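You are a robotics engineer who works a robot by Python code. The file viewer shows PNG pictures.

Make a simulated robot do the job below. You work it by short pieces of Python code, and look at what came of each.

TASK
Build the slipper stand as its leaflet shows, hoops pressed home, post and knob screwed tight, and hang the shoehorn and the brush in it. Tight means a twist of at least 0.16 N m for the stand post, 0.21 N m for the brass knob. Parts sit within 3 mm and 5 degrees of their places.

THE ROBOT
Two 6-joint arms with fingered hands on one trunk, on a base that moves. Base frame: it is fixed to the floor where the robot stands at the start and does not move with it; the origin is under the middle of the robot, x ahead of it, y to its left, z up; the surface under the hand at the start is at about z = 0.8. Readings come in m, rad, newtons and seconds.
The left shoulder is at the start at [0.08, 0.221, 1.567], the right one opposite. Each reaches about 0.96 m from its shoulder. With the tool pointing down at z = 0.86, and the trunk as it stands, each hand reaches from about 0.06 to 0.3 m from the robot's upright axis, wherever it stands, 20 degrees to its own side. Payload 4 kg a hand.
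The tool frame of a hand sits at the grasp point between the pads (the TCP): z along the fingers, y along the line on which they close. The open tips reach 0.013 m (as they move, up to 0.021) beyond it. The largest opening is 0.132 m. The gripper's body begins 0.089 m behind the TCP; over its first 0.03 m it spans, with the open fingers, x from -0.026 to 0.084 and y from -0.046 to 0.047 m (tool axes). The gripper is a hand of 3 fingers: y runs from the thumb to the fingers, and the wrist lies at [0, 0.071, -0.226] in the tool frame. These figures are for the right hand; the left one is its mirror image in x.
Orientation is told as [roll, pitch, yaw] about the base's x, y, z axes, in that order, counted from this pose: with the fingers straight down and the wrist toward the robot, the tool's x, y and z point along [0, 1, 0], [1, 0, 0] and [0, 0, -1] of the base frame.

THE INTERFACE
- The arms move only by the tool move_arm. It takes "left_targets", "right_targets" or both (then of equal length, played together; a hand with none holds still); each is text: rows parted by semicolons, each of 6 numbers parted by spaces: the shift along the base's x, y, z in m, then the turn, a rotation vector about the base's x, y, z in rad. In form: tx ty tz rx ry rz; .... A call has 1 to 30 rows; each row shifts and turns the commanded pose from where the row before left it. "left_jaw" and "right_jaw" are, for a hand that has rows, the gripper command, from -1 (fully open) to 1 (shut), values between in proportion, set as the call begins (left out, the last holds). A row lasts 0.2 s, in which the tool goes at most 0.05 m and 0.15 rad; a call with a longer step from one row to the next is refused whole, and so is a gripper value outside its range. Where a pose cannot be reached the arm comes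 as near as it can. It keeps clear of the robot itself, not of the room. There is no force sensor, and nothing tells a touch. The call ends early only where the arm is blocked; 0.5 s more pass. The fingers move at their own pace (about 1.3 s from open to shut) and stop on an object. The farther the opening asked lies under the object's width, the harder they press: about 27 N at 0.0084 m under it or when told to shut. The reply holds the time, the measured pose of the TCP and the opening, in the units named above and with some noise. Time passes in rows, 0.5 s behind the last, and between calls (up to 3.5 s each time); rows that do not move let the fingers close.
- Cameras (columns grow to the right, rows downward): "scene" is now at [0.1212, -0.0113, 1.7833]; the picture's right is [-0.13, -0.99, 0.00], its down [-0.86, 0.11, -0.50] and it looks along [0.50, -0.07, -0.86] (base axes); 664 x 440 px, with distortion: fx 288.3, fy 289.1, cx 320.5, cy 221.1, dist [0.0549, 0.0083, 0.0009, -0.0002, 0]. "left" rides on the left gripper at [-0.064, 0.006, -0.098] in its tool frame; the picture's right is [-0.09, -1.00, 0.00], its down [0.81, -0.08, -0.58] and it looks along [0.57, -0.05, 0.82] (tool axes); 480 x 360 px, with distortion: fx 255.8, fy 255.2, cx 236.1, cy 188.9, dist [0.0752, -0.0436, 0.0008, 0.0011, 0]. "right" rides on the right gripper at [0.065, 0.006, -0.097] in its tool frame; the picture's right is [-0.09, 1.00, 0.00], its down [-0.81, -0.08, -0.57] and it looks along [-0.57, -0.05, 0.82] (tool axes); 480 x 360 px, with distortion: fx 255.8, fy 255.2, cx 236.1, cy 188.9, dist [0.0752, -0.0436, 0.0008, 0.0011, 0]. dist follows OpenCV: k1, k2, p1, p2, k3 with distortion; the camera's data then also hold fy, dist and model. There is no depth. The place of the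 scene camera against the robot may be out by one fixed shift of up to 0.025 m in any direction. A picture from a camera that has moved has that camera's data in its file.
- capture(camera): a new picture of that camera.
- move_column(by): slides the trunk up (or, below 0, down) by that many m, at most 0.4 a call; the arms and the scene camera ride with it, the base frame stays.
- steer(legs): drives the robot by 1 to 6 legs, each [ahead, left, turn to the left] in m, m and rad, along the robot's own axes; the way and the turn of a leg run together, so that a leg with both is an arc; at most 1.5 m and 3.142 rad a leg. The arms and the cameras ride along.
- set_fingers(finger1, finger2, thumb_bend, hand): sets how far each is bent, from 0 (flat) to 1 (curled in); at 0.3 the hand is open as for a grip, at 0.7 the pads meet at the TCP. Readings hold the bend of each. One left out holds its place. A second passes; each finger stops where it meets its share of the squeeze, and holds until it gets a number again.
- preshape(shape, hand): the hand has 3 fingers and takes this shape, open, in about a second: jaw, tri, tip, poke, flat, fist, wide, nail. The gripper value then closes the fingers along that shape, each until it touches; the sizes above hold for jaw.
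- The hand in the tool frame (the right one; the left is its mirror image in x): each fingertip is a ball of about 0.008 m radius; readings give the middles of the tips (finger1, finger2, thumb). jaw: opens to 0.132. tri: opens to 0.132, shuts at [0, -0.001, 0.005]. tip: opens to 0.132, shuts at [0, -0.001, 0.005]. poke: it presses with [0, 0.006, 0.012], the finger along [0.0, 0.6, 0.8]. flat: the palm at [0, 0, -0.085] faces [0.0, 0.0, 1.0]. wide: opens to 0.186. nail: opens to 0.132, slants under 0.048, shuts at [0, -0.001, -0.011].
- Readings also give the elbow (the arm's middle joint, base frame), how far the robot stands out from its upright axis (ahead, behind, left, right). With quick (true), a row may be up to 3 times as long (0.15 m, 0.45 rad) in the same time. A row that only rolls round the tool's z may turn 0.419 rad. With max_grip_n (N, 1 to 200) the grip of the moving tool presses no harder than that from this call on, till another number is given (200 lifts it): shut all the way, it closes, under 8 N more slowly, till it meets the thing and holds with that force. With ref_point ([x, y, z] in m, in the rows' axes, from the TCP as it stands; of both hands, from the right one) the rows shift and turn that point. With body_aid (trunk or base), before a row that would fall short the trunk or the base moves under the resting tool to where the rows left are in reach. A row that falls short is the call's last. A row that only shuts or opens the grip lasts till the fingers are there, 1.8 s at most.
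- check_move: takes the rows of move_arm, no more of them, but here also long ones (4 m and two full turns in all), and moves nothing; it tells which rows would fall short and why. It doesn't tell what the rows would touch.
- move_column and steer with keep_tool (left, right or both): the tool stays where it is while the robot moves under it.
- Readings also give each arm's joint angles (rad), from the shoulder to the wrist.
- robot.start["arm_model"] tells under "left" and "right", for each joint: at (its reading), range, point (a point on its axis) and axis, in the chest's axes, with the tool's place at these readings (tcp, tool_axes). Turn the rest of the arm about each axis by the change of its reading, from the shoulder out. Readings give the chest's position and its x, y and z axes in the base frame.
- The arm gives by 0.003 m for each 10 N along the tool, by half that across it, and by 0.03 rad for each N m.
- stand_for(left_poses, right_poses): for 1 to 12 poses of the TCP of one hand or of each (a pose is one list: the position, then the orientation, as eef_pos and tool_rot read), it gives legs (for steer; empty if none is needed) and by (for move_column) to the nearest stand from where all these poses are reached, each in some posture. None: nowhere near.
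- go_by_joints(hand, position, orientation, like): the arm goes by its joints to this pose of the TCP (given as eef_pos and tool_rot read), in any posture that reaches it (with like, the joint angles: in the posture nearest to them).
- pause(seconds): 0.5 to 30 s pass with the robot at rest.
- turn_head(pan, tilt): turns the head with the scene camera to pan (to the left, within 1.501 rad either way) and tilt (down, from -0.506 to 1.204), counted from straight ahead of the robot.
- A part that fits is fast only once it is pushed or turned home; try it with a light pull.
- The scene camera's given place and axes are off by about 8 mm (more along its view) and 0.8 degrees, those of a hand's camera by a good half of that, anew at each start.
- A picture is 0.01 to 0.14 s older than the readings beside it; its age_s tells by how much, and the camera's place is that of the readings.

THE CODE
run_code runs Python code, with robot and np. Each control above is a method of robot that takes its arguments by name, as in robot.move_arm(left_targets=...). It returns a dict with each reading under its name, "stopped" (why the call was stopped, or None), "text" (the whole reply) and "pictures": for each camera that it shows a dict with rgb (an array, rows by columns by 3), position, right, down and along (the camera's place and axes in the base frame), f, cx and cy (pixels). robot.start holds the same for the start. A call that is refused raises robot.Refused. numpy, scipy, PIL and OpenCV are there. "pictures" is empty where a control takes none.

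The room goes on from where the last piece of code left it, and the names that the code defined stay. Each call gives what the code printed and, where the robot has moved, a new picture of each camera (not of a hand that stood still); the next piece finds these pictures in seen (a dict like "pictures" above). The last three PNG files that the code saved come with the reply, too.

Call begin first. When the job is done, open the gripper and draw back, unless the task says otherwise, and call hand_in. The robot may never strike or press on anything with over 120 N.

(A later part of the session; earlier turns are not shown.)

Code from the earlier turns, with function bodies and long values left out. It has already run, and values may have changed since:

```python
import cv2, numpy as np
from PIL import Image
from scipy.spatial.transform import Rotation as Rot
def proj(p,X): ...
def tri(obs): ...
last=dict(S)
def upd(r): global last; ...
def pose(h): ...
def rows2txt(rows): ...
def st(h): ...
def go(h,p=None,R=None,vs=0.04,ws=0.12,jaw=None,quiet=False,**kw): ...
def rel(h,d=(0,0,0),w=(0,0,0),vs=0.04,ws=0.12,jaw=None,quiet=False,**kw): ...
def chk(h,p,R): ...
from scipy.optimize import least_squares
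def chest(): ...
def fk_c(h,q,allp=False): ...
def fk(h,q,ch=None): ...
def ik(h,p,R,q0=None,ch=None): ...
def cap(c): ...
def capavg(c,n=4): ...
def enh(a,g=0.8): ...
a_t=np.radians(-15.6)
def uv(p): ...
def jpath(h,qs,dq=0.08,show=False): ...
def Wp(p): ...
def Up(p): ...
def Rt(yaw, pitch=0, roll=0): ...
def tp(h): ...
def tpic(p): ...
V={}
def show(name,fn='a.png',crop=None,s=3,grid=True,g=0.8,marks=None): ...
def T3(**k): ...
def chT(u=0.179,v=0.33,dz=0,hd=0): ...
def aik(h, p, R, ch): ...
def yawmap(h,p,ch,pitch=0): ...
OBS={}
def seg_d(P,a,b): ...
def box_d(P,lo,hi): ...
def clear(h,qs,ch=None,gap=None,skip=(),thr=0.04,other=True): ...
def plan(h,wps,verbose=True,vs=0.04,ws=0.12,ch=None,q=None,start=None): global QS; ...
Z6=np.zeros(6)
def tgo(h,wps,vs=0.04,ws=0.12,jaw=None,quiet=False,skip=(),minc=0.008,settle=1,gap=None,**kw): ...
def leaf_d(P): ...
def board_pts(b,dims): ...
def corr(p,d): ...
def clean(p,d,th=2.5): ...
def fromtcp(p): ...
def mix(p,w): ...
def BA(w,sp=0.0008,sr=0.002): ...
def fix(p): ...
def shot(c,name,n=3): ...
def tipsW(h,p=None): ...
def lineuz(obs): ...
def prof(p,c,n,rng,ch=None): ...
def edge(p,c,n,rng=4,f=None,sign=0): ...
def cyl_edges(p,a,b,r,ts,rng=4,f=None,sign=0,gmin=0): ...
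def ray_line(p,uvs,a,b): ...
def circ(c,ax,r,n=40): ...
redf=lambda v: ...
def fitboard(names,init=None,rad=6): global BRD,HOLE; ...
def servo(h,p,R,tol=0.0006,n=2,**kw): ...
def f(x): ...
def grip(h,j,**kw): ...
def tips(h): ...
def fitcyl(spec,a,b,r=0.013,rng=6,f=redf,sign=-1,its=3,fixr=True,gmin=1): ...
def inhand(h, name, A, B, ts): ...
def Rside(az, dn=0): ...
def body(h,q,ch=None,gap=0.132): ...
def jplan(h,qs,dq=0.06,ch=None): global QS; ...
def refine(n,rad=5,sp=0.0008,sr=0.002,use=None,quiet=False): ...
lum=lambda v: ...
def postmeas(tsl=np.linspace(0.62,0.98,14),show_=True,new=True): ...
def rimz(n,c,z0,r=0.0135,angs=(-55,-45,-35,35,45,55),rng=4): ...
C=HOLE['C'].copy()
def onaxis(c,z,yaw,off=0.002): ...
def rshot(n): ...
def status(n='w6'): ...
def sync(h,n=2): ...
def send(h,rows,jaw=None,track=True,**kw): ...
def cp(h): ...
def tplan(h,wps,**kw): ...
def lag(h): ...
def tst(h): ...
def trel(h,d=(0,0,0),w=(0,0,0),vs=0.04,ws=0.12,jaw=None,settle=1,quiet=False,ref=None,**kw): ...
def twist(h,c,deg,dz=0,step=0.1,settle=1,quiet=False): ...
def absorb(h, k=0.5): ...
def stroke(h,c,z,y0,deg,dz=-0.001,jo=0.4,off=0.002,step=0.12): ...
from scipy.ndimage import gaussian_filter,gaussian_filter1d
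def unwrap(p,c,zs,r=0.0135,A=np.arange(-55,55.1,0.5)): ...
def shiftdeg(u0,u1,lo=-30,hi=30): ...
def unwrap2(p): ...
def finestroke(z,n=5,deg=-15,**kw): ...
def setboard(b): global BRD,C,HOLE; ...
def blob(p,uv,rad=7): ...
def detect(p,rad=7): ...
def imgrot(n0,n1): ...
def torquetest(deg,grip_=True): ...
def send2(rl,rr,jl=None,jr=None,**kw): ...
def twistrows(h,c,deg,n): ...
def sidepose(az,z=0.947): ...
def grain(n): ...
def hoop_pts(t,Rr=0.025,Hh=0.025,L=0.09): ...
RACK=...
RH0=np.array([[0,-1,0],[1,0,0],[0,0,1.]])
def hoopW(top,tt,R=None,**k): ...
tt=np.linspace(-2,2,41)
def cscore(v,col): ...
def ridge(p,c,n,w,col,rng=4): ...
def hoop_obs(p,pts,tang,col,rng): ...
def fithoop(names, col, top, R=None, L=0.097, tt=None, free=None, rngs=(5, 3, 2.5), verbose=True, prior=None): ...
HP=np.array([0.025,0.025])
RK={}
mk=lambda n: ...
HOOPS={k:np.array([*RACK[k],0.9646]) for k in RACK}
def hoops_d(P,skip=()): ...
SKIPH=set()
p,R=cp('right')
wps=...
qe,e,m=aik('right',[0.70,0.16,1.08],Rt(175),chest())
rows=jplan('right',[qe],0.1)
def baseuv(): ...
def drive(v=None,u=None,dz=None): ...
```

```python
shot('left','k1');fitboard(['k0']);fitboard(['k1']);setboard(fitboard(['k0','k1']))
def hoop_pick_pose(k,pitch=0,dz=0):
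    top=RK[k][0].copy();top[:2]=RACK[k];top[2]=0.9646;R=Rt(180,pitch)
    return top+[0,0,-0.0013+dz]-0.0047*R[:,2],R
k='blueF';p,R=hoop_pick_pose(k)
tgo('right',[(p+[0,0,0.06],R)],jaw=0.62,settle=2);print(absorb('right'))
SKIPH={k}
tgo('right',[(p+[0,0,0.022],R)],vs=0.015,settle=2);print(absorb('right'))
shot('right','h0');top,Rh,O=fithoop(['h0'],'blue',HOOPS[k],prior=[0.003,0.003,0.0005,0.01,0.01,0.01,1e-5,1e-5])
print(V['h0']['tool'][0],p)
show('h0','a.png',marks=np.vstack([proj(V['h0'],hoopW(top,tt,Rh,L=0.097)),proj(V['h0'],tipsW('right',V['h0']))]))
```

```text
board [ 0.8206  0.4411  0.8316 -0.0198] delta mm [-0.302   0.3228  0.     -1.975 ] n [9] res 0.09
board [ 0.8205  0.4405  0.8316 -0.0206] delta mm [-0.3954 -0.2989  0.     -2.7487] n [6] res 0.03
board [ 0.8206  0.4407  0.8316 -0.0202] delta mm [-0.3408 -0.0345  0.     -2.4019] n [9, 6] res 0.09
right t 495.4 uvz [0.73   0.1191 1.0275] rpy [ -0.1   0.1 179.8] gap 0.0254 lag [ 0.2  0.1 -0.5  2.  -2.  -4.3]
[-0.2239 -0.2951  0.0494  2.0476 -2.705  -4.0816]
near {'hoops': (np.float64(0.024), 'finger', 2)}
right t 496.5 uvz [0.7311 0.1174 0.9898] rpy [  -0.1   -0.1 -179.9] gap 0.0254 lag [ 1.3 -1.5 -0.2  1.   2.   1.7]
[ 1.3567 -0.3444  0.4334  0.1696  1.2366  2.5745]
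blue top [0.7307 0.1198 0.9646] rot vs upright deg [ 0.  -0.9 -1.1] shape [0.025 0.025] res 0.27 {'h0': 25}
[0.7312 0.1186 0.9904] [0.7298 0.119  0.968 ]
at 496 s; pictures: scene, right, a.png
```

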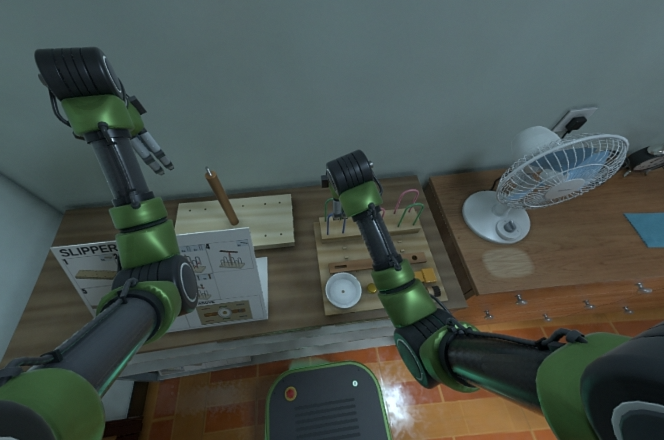

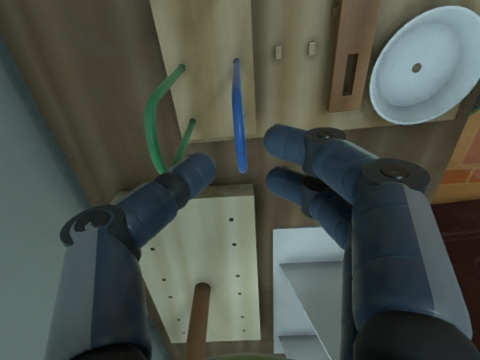

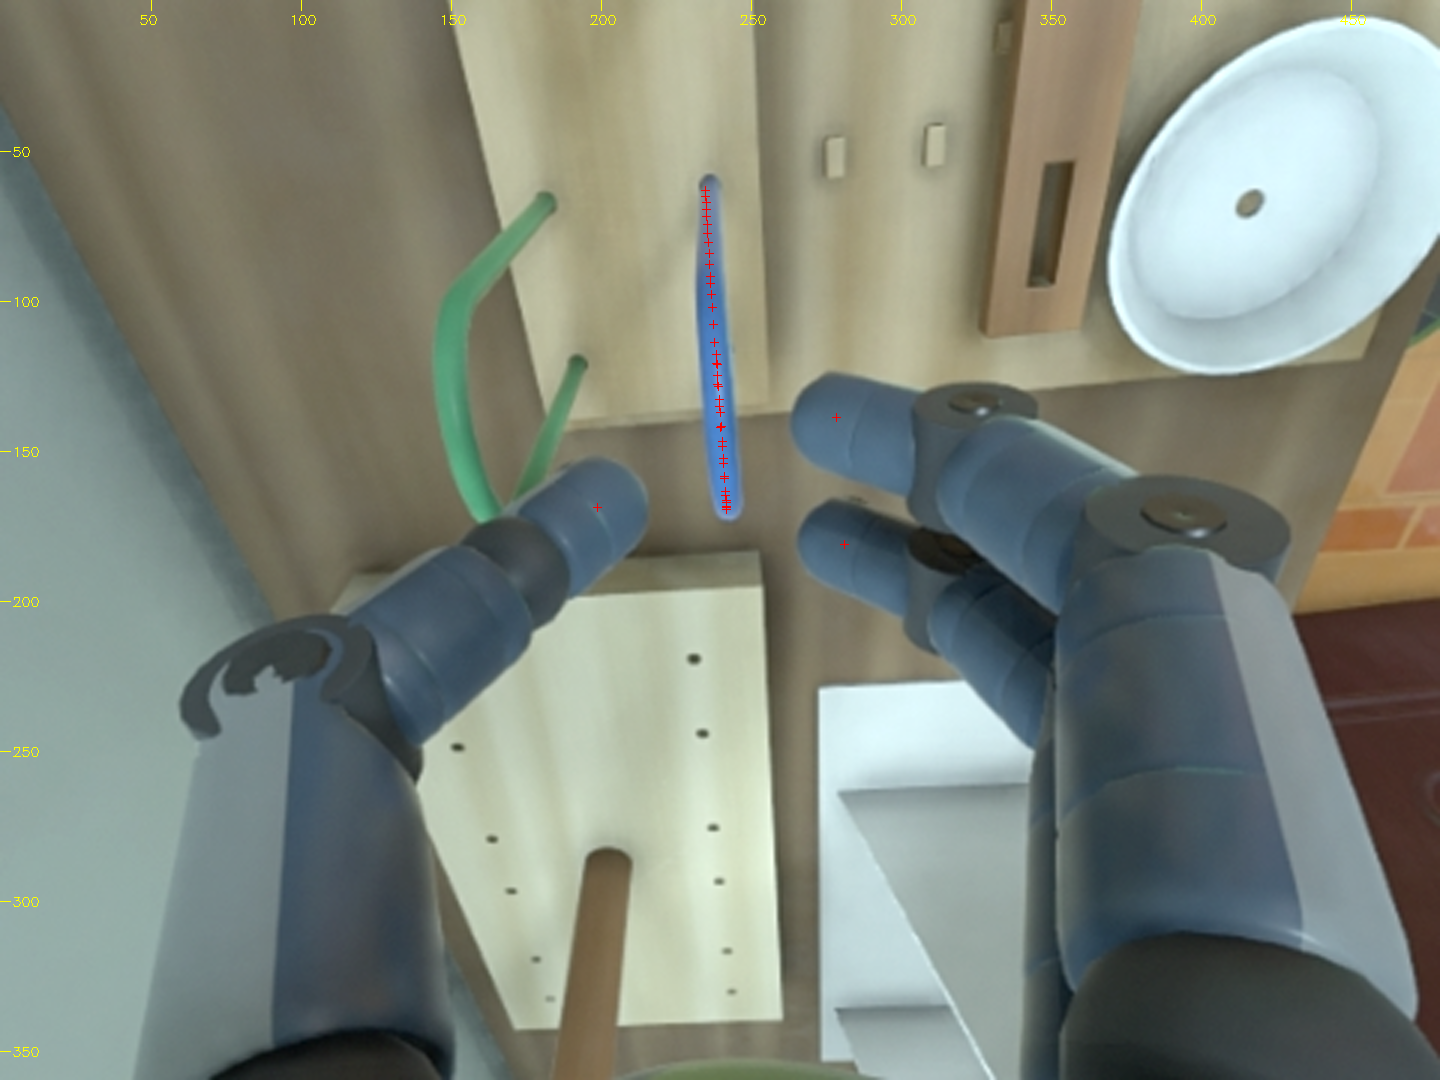

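```python
p,R=hoop_pick_pose(k)
tgo('right',[(p+[0.0003,0,-0.0005],R)],vs=0.01,settle=2,jaw=0.75)
grip('right',1,max_grip_n=15);shot('right','h1')
trel('right',(0,0,0.012),vs=0.004,settle=2);tips('right');shot('right','h2')
trel('right',(0,0,0.024),vs=0.005,settle=2);tips('right');shot('right','h3')
Image.fromarray(np.hstack([show(n,None,(170,20,320,220),4) for n in('h1','h2','h3')])).save('a.png')
```

```text
near {'hoops': (np.float64(0.013), 'finger', 2)}
right t 497.7 uvz [0.7288 0.1181 0.9673] rpy [  -0.1   -0.1 -179.9] gap 0.0153 lag [-1.3 -0.9 -0.2  1.   2.   1.7]
right t 499.6 uvz [0.7301 0.1182 0.9679] rpy [  -0.1   -0.2 -179.9] gap 0.0023 lag [ 0.  -0.8  0.4  1.   3.   1.7]
  tips [[0.0127, 0.0091, 0.0049], [-0.0119, 0.0087, 0.0052], [0.0002, -0.0085, 0.0025]]
right t 500.9 uvz [0.7292 0.1187 0.9797] rpy [  -0.1   -0.2 -179.9] gap 0.0023 lag [-0.9 -0.3  0.2  1.   3.   1.7]
  tips [[0.0119, 0.0083, 0.0057], [-0.0119, 0.0087, 0.0052], [0.0002, -0.0085, 0.0025]] [0.7, 0.7, 0.72] 0.0023
right t 502.6 uvz [0.7292 0.1178 1.0038] rpy [  -0.1   -0.1 -179.9] gap 0.0023 lag [-0.9 -1.2  0.3  1.   2.   1.7]
  tips [[0.0122, 0.0068, 0.003], [-0.0117, 0.0078, 0.0047], [0.0006, -0.0074, 0.0028]] [0.7, 0.7, 0.73] 0.0023
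at 503 s; pictures: scene, right, a.png
```

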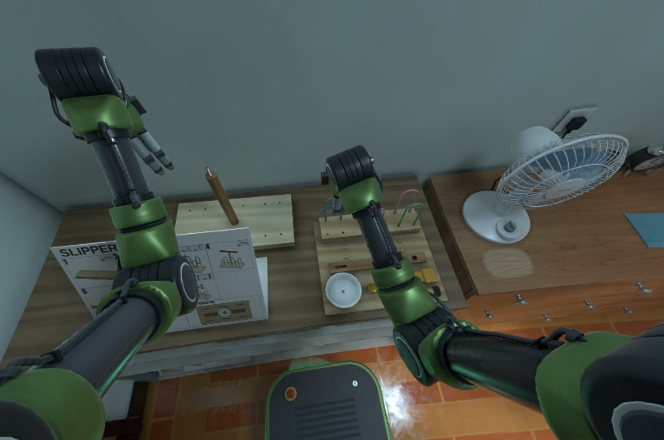

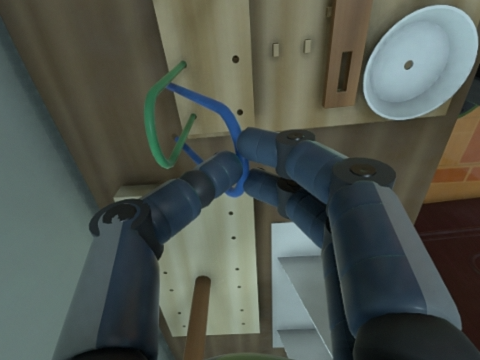

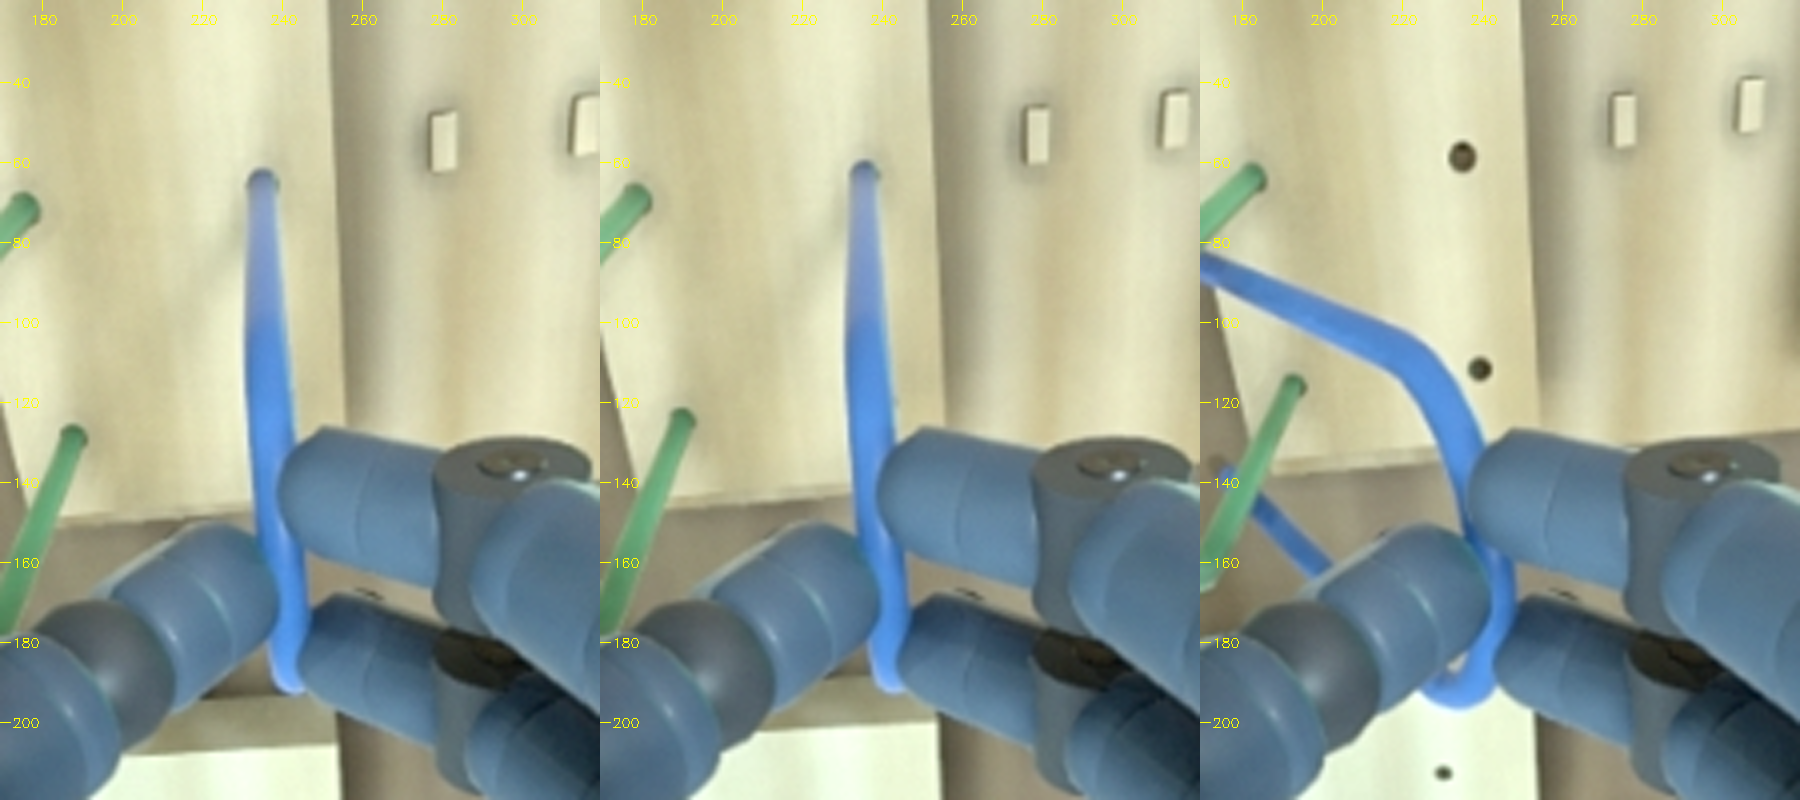

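```python
def heldhoop(names,col,h='right',th0=0,L=0.12,guess=None,**kw):
    t,R=V[names[0]]['tool']
    if guess is None:
        Rh=R@Rot.from_euler('x',th0,degrees=True).as_matrix()@Rt(180).T@RH0;top=t+R@[0,0,0.0035]
    else: top,Rh=t+R@guess[0],R@guess[1]
    top,Rh,O=fithoop(names,col,top,Rh,L=L,prior=[0.001,0.001,0.001,0.1,0.1,0.1,1e-5,1e-5],**kw)
    return top,Rh,(R.T@(top-t),R.T@Rh)
shot('left','h4')
top,Rh,g=heldhoop(['h3','h4'],'blue',th0=22,rngs=(8,4,3));print(g[0],hoopW(top,[-2,2],Rh,L=0.12))
A_=show('h3',None,(130,40,290,200),4,marks=proj(V['h3'],hoopW(top,tt,Rh,L=0.12)))
c=proj(V['h4'],top)[0].astype(int);B_=show('h4',None,(c[0]-40,c[1]-60,c[0]+40,c[1]+20),8,marks=proj(V['h4'],hoopW(top,tt,Rh,L=0.12)))
grip('right',1,max_grip_n=6);send('right',[Z6]*5);tips('right');shot('right','h5')
top,Rh,g=heldhoop(['h5'],'blue',guess=g,rngs=(12,4,3))
C_=show('h5',None,(130,40,290,200),4,marks=proj(V['h5'],hoopW(top,tt,Rh,L=0.12)))
Image.fromarray(np.hstack([A_,B_,C_])).save('a.png')
```

```text
blue top [0.7276 0.1187 0.9997] rot vs upright deg [  4.9 -26.9  -3. ] shape [0.025 0.025] res 0.15 {'h3': 22, 'h4': 0}
[-0.0006  0.0014  0.0042] [[0.7927 0.1041 0.8686]
 [0.7942 0.1538 0.8733]]
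right t 503.7 uvz [0.7292 0.118  1.0038] rpy [  -0.1   -0.1 -179.9] gap 0.002 lag [-0.9 -1.   0.3  1.   2.   1.7]
  tips [[0.011, 0.0074, 0.0053], [-0.0122, 0.008, 0.0055], [-0.0003, -0.0092, 0.0042]]
  tips [[0.011, 0.0074, 0.0053], [-0.0122, 0.008, 0.0055], [-0.0003, -0.0092, 0.0042]] [0.7, 0.7, 0.71] 0.002
blue top [0.7282 0.1195 0.9986] rot vs upright deg [  6.2 -20.2  -7.1] shape [0.025 0.025] res 0.06 {'h5': 22}
at 505 s; pictures: scene, a.png
```

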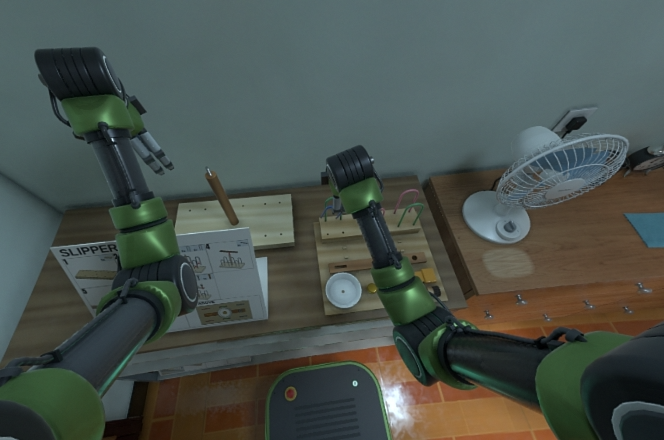

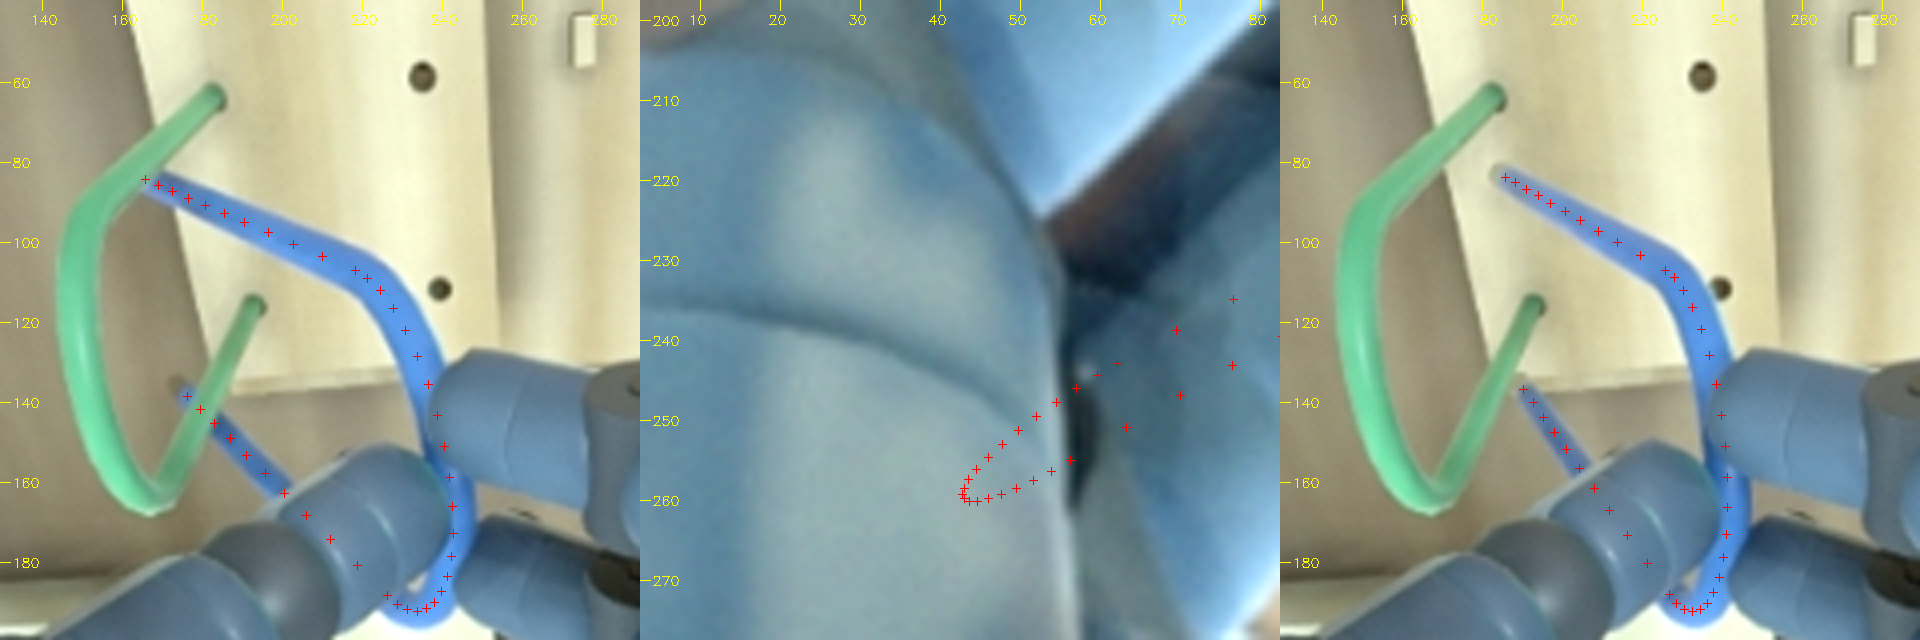

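```python
trel('right',(-0.025,0,0),vs=0.006,settle=2)
tgo('left',[([0.83,0.50,1.17],Rt(-150,0,-10))],jaw=-1,quiet=True,minc=0.02)
tgo('left',[([0.84,0.34,1.15],Rt(-165,0,-10)),([0.84,0.30,1.0],Rt(-172,8,-10))],settle=2)
shot('right','h5');shot('left','h6')
top,Rh,g=heldhoop(['h5','h6'],'blue',guess=g,rngs=(8,4,3));print(g[0],hoopW(top,[-2,2],Rh,L=0.125))
Image.fromarray(np.hstack([show('h5',None,s=2,marks=proj(V['h5'],hoopW(top,tt,Rh,L=0.125))),show('h6',None,(60,130,240,310),4,marks=proj(V['h6'],hoopW(top,tt,Rh,L=0.125)))])).save('a.png')
```

```text
right t 506.3 uvz [0.7059 0.1184 1.0037] rpy [  -0.1   -0.1 -179.9] gap 0.002 lag [ 0.8 -0.6  0.2  1.   2.   1.7]
near {'post': (np.float64(0.029), 'cam', 8)}
left t 510.0 uvz [0.8387 0.2997 0.9988] rpy [   9.    -9.5 -172.2] gap 0.132 lag [-1.3 -0.3 -1.2 -3.9  3.  -2.1]
blue top [0.7048 0.1187 0.9986] rot vs upright deg [  6.7 -19.6  -7.2] shape [0.025 0.025] res 0.12 {'h5': 23, 'h6': 18}
[-0.0009  0.0008  0.0049] [[0.7533 0.108  0.8549]
 [0.7584 0.1573 0.8617]]
at 510 s; pictures: scene, right, left, a.png
```

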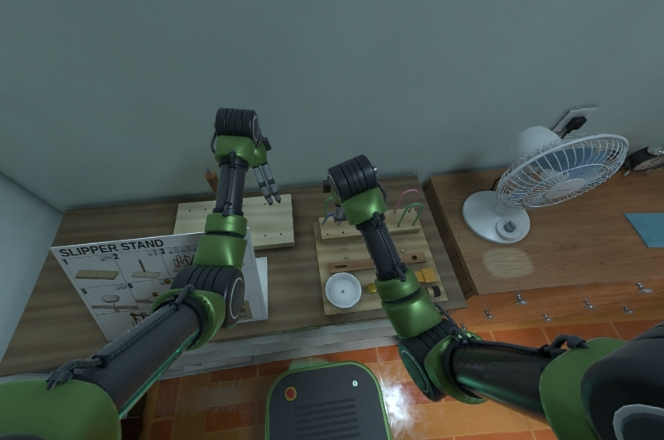

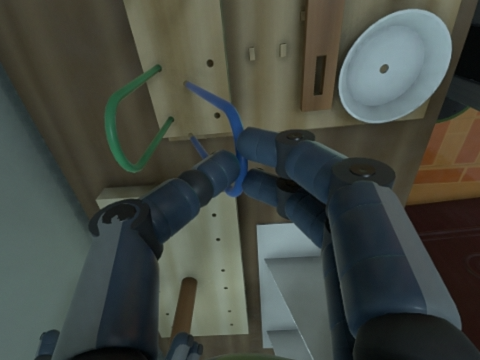

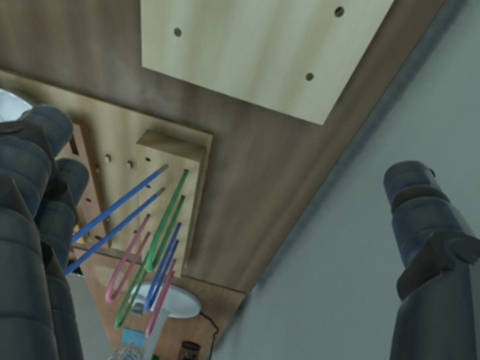

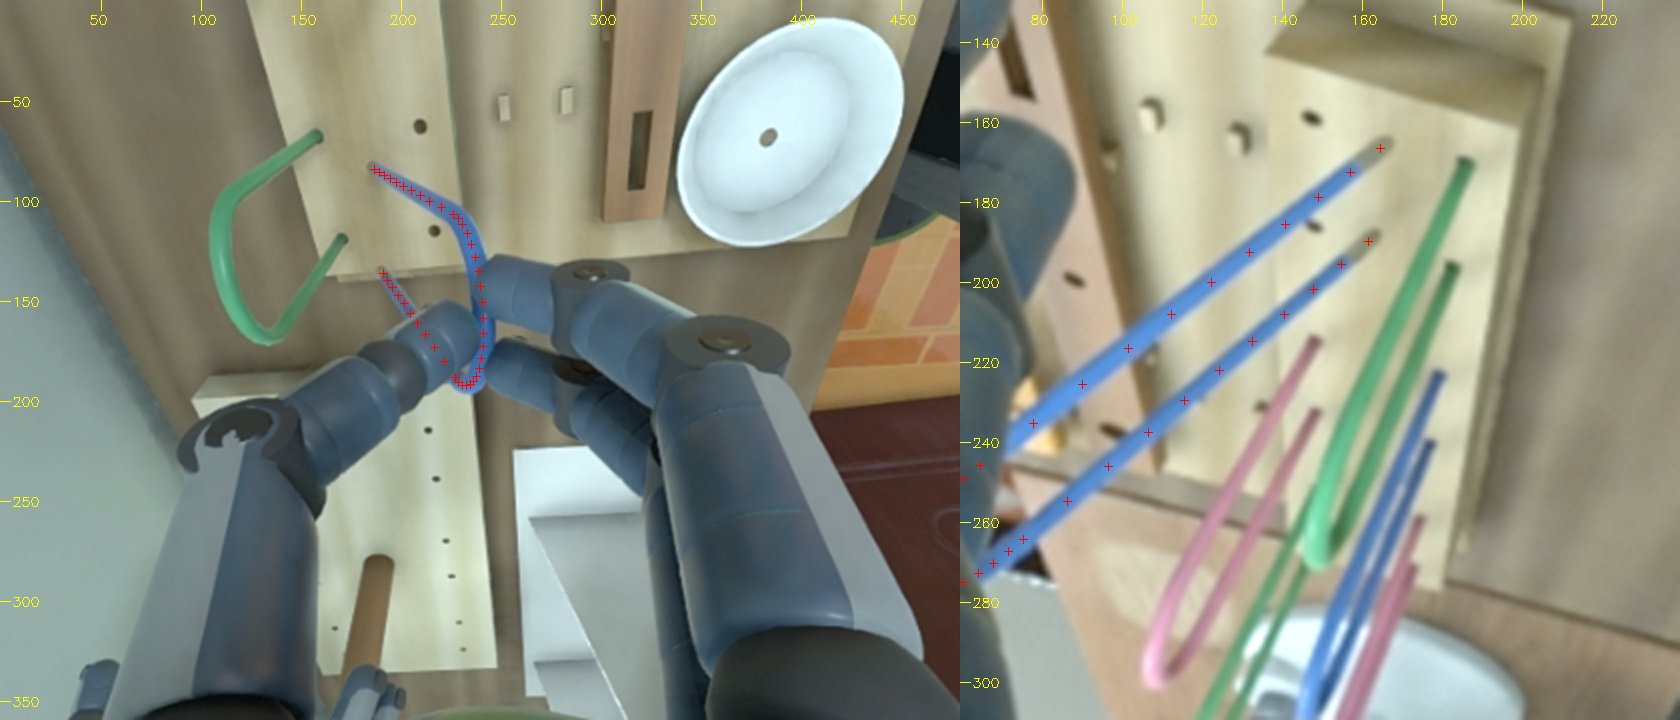

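```python
HL=0.129
trel('right',(0.012,0,0),vs=0.006,settle=2)
for F in(4,3,2):
    send('right',[Z6]*8,jaw=1,max_grip_n=F);tips('right')
    shot('right','h5');shot('left','h6')
    top,Rh,g=heldhoop(['h5','h6'],'blue',guess=g,L=HL,rngs=(14,8,4,3));print(F,g[0],hoopW(top,[-2,2],Rh,L=HL))
Image.fromarray(np.hstack([show('h5',None,s=2,marks=proj(V['h5'],hoopW(top,tt,Rh,L=HL))),show('h6',None,(60,130,240,310),4,marks=proj(V['h6'],hoopW(top,tt,Rh,L=HL)))])).save('a.png')
```

```text
right t 510.9 uvz [0.7164 0.1186 1.0047] rpy [  -0.1   -0.2 -179.9] gap 0.002 lag [-0.7 -0.3  1.2  2.   3.   1.7]
  tips [[0.011, 0.0074, 0.0053], [-0.013, 0.0071, 0.0037], [0.0002, -0.0084, 0.0042]] [0.7, 0.71, 0.71] 0.0013
blue top [0.715  0.1192 0.999 ] rot vs upright deg [  6.5 -14.2 -12.1] shape [0.025 0.025] res 0.12 {'h5': 13, 'h6': 19}
4 [-0.0006  0.0012  0.0057] [[0.7493 0.108  0.8472]
 [0.759  0.1566 0.854 ]]
  tips [[0.0119, 0.0082, 0.0046], [-0.0117, 0.0073, 0.0049], [-0.0006, -0.0077, 0.0033]] [0.7, 0.7, 0.71] 0.0006
blue top [0.7155 0.129  0.99  ] rot vs upright deg [  7.1 -12.3 -29. ] shape [0.025 0.025] res 0.49 {'h5': 13, 'h6': 23}
3 [-0.0113  0.0009  0.0146] [[0.7399 0.1173 0.8364]
 [0.7632 0.1607 0.8449]]
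  tips [[0.012, 0.0076, 0.0049], [-0.0117, 0.0073, 0.0049], [-0.0003, -0.008, 0.0043]] [0.7, 0.7, 0.7] 0.0
blue top [0.7163 0.1311 0.9891] rot vs upright deg [  6.3 -12.2 -29.3] shape [0.025 0.025] res 0.36 {'h5': 11, 'h6': 25}
2 [-0.0133  0.0001  0.0157] [[0.7396 0.1172 0.8354]
 [0.7633 0.1606 0.8432]]
at 516 s; pictures: scene, right, a.png
```

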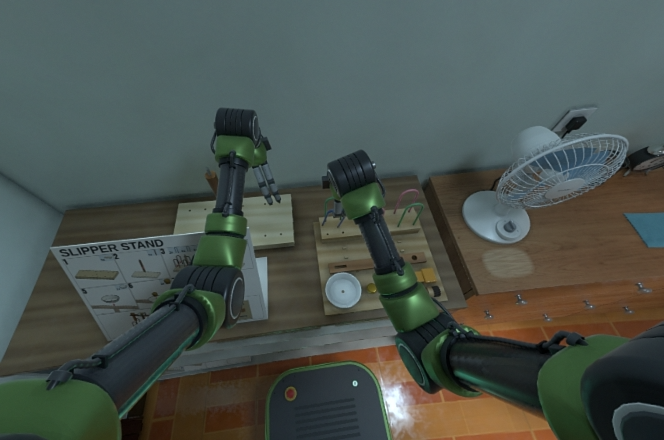

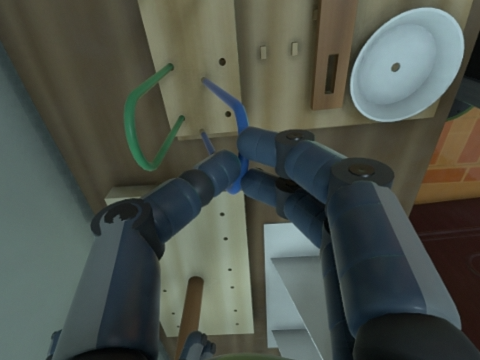

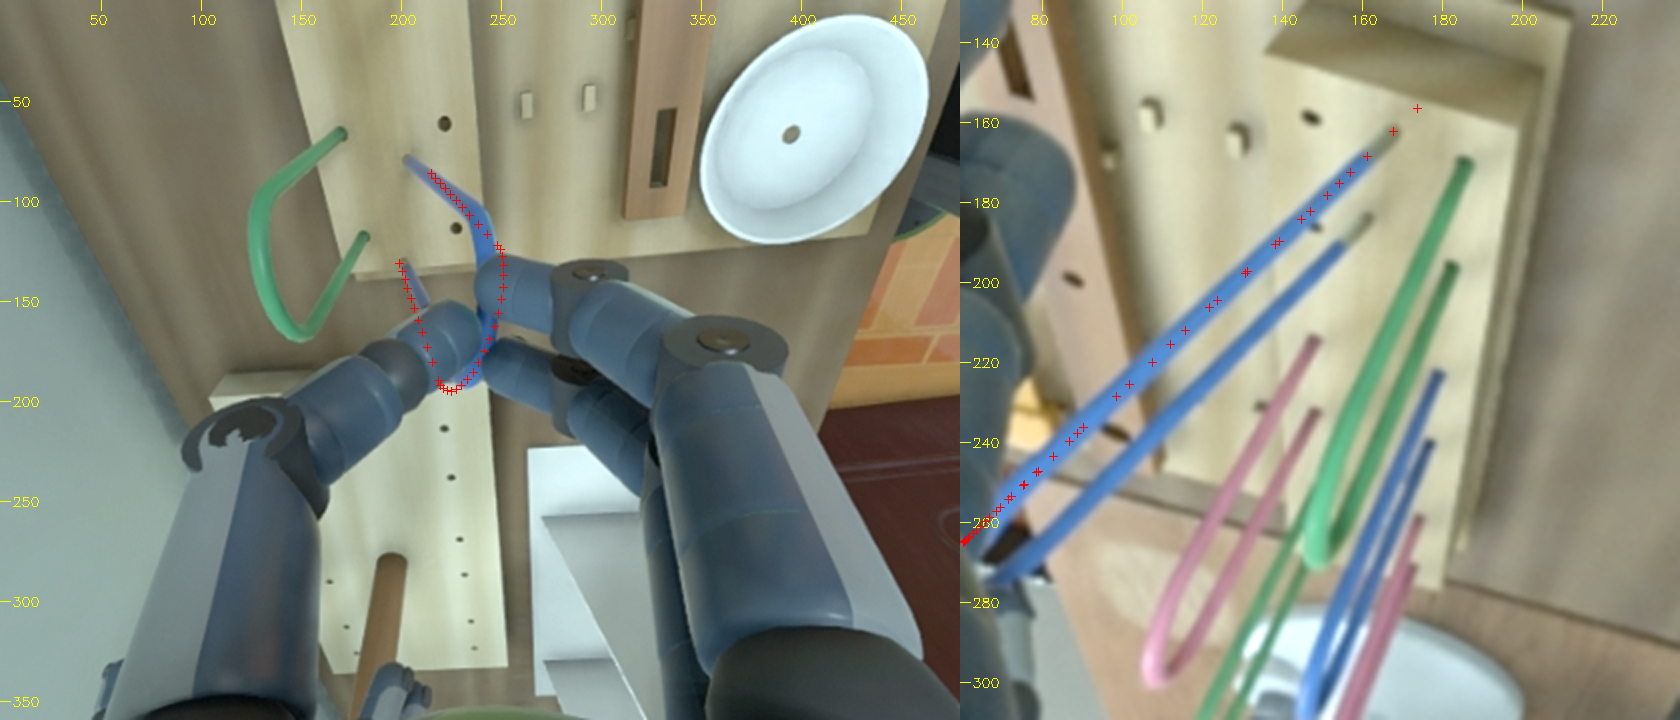

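```python
fl=tri([(V['h5'],(200.5,129)),(V['h6'],(168,161.5))]);fr=tri([(V['h5'],(202.5,77)),(V['h6'],(162,184))]);print(fl,fr)
send('right',[Z6]*4,jaw=1,max_grip_n=4);tips('right')
def from_feet(fl,fr,t):
    x=(fl-fr)/np.linalg.norm(fl-fr);m=(fl+fr)/2;z=t-m;z-=x*(z@x);z/=np.linalg.norm(z);return m+z*(HL+0.025),np.array([x,np.cross(z,x),z]).T
shot('right','h5');shot('left','h6')
t,R=V['h5']['tool'];top,Rh=from_feet(fl[0],fr[0],t);g=(R.T@(top-t),R.T@Rh);print(g[0])
top,Rh,g=heldhoop(['h5','h6'],'blue',guess=g,L=HL,rngs=(4,3,2.5));print(g[0],hoopW(top,[-2,2],Rh,L=HL))
Image.fromarray(np.hstack([show('h5',None,(130,40,310,220),4,marks=proj(V['h5'],hoopW(top,tt,Rh,L=HL))),show('h6',None,(60,130,240,310),4,marks=proj(V['h6'],hoopW(top,tt,Rh,L=HL)))])).save('a.png')
```

```text
(array([0.7594, 0.1557, 0.85  ]), [array([0.9, 0.2]), array([0.7, 0.4])]) (array([0.7498, 0.106 , 0.8429]), [array([0.4, 0.1]), array([0.3, 0.2])])
  tips [[0.012, 0.0076, 0.0049], [-0.0117, 0.0073, 0.0049], [-0.0003, -0.008, 0.0043]] [0.7, 0.7, 0.7] 0.0
[ 0.001  -0.0019  0.0094]
blue top [0.7151 0.119  0.9974] rot vs upright deg [  6.2 -14.  -10.9] shape [0.025 0.025] res 0.1 {'h5': 12, 'h6': 19}
[-0.0013  0.0013  0.0074] [[0.7493 0.1075 0.8456]
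 [0.758  0.1563 0.8521]]
at 517 s; pictures: scene, a.png
```

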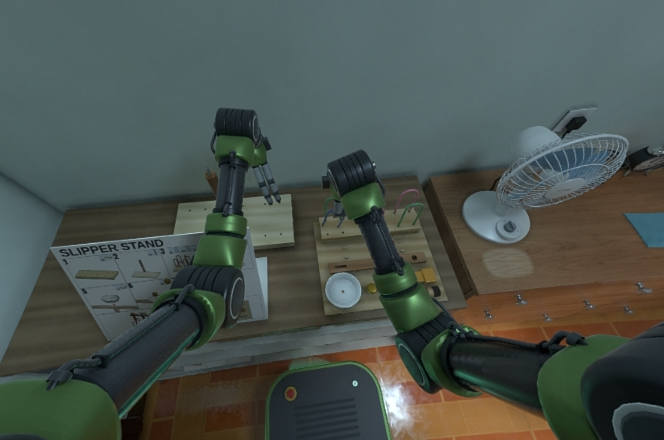

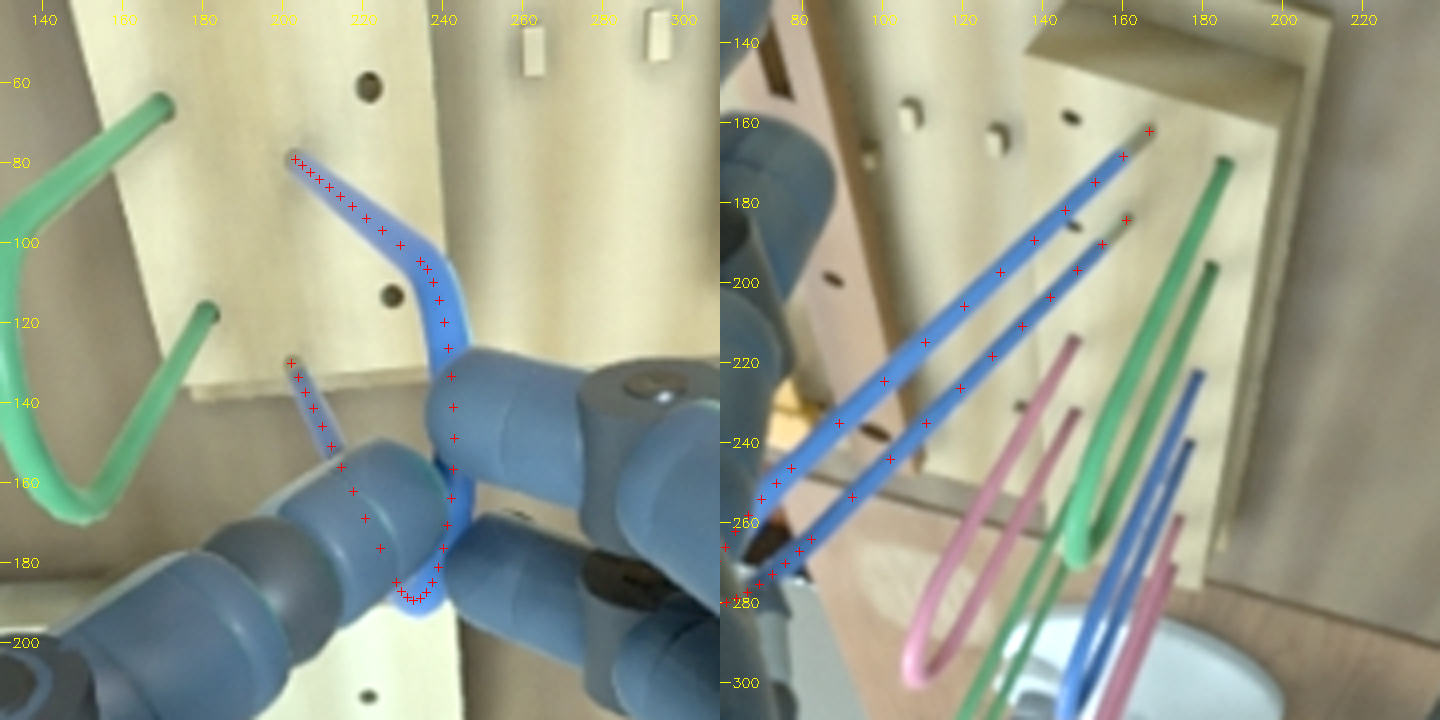

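```python
def hshow(names,top,Rh,fn='a.png',S_=180,s=4):
    ims=[]
    for n in names:
        m=proj(V[n],hoopW(top,tt,Rh,L=HL));c=(m.min(0)+m.max(0))/2
        x0=int(np.clip(c[0]-S_/2,0,480-S_));y0=int(np.clip(c[1]-S_/2,0,360-S_))
        ims.append(show(n,None,(x0,y0,x0+S_,y0+S_),s,marks=m))
    Image.fromarray(np.hstack(ims)).save(fn)
feet=hoopW(top,[-2,2],Rh,L=HL);xh=Rh[:,0];xt=np.array([xh[0],xh[1],0]);xt/=np.linalg.norm(xt)
Rtgt=np.array([xt,np.cross([0,0,1],xt),[0,0,1]]).T
w1=np.cross(xh,xt);print(np.degrees(w1),np.degrees(Rot.from_matrix(Rtgt@Rh.T).as_rotvec()))
SKIPH={'blueF'};HOOPS.pop('blueF')
trel('right',(0,0,-0.001),w1,ws=0.02,ref=feet[0]-cp('right')[0],settle=1)
w2=Rot.from_matrix(Rtgt@(Rot.from_rotvec(w1).as_matrix()@Rh).T).as_rotvec()
trel('right',(0,0,-0.001),w2,ws=0.025,ref=feet[0]-cp('right')[0],settle=2);tips('right')
shot('right','h5');shot('left','h6')
top,Rh,g=heldhoop(['h5','h6'],'blue',guess=g,L=HL,rngs=(4,3,2.5));print(g[0],hoopW(top,[-2,2],Rh,L=HL))
hshow(['h5','h6'],top,Rh)
```

```text
[-7.331   1.3012  0.    ] [-4.9747 14.5016  0.875 ]
right t 518.8 uvz [0.7199 0.1386 1.0024] rpy [  7.3  -1.4 179.9] gap 0.0 lag [-0.7 -0.4  2.   0.9  1.3  0.1]
right t 521.4 uvz [0.7578 0.1304 1.005 ] rpy [   4.8  -14.4 -179.7] gap 0.0 lag [ 0.9 -2.3  2.   2.6 -1.4 -0.3]
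  tips [[0.012, 0.0076, 0.0049], [-0.0117, 0.0073, 0.0049], [-0.0003, -0.008, 0.0043]] [0.7, 0.7, 0.7] 0.0
blue top [0.7536 0.1315 0.9957] rot vs upright deg [ 0.1 -0.3 -9.2] shape [0.025 0.025] res 0.16 {'h5': 13, 'h6': 24}
[-0.0022  0.0015  0.0105] [[0.7505 0.1069 0.8417]
 [0.7584 0.1563 0.8417]]
at 521 s; pictures: scene, right, a.png
```

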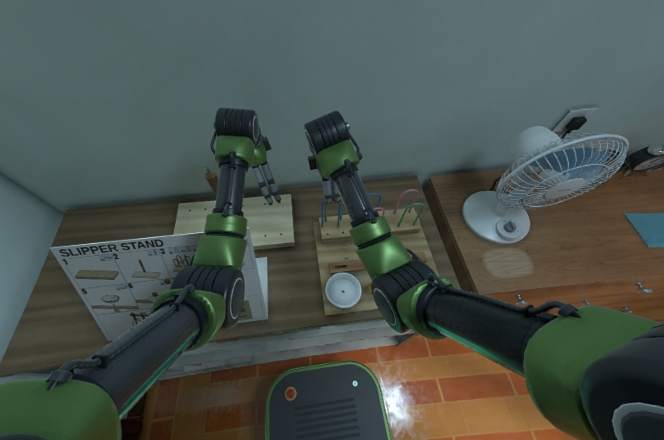

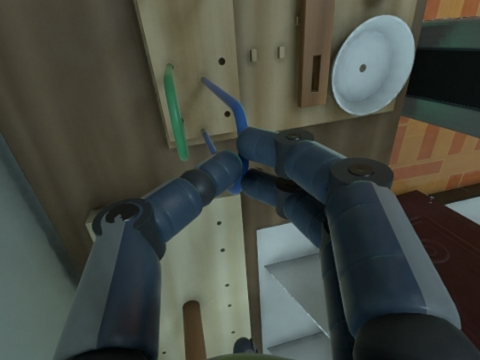

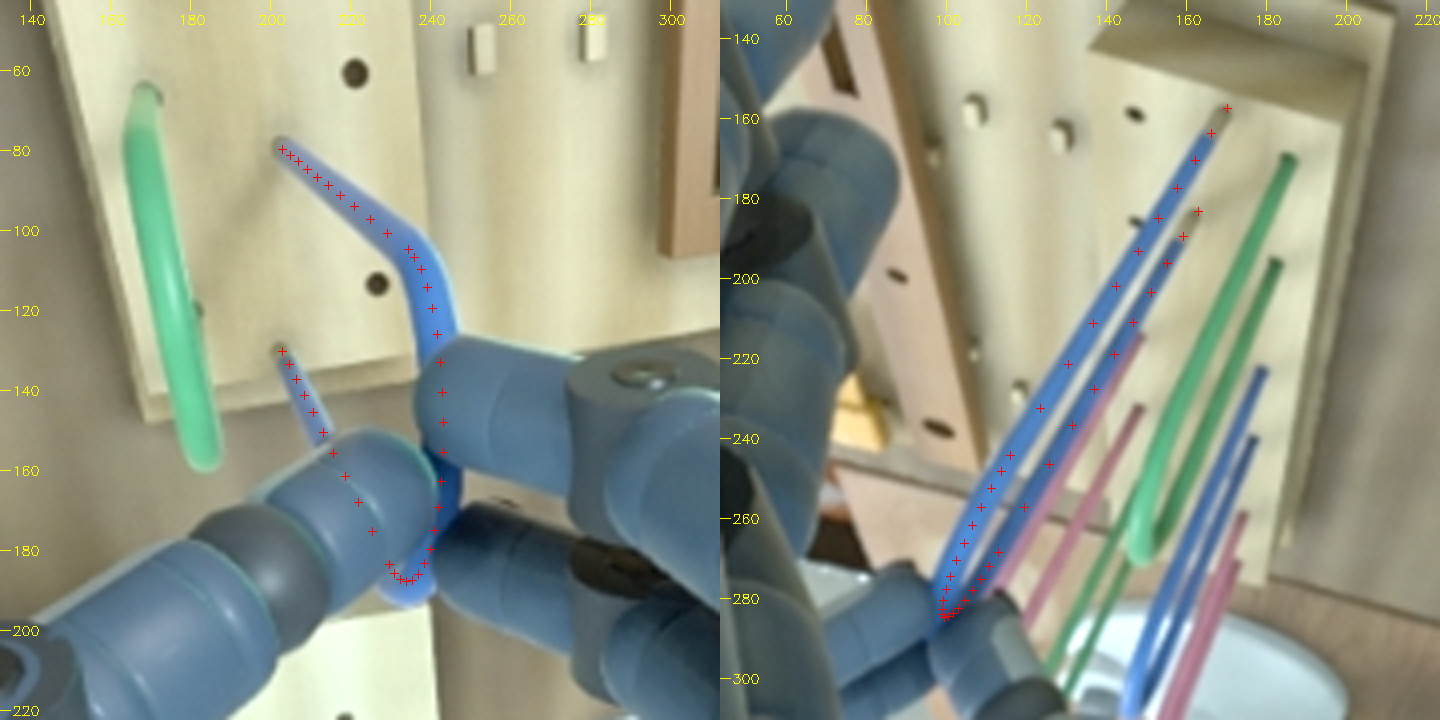

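```python
trel('right',(0,0,-0.005),vs=0.002,settle=1);tips('right')
send('right',[Z6],jaw=0.83,max_grip_n=4);tips('right')
shot('right','h5');shot('left','h6')
top,Rh,_=fithoop(['h5','h6'],'blue',top,Rh,L=HL,rngs=(3,2.5),prior=[0.003,0.003,0.0005,0.02,0.02,0.02,1e-5,1e-5])
hshow(['h5','h6'],top,Rh,'b.png')
Rk=Rt(171,3)
tgo('right',[(np.array([0.7542,0.1315,0.995])-0.0047*Rk[:,2],Rk)],vs=0.003,ws=0.04,settle=2,skip=('hoops',));print(tipsW('right'))
shot('right','h5');shot('left','h6')
top,Rh,_=fithoop(['h5','h6'],'blue',top,Rh,L=HL,rngs=(3,2.5),prior=[0.003,0.003,0.0005,0.02,0.02,0.02,1e-5,1e-5])
print(V['h5']['tool'][0]);hshow(['h5','h6'],top,Rh)
```

```text
right t 522.3 uvz [0.7579 0.1314 1.0039] rpy [   4.8  -14.3 -179.7] gap 0.0 lag [ 0.9 -1.3  5.9  2.6 -3.4 -0.3]
  tips [[0.012, 0.0076, 0.0049], [-0.0117, 0.0073, 0.0049], [-0.0003, -0.008, 0.0043]] [0.7, 0.7, 0.7] 0.0
  tips [[0.012, 0.0133, 0.0053], [-0.0121, 0.013, 0.0054], [0.0002, -0.0145, 0.0035]] [0.67, 0.67, 0.67] 0.0102
blue top [0.7575 0.1311 0.9949] rot vs upright deg [ 0.2  0.9 -9.6] shape [0.025 0.025] res 0.34 {'h5': 3, 'h6': 17}
right t 525.4 uvz [0.7534 0.1286 0.9999] rpy [  0.3  -2.9 171.2] gap 0.0112 lag [-1.1 -2.8  0.2  2.9 -2.2  2.8]
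[[0.7381 0.1188 0.9953]
 [0.7421 0.1426 0.9951]
 [0.7675 0.1262 0.9957]]
blue top [0.7544 0.133  0.9952] rot vs upright deg [ 0.2 -0.2 -9.4] shape [0.025 0.025] res 0.12 {'h5': 20, 'h6': 24}
[0.7546 0.1295 1.0002]
at 526 s; pictures: scene, right, b.png, a.png
```

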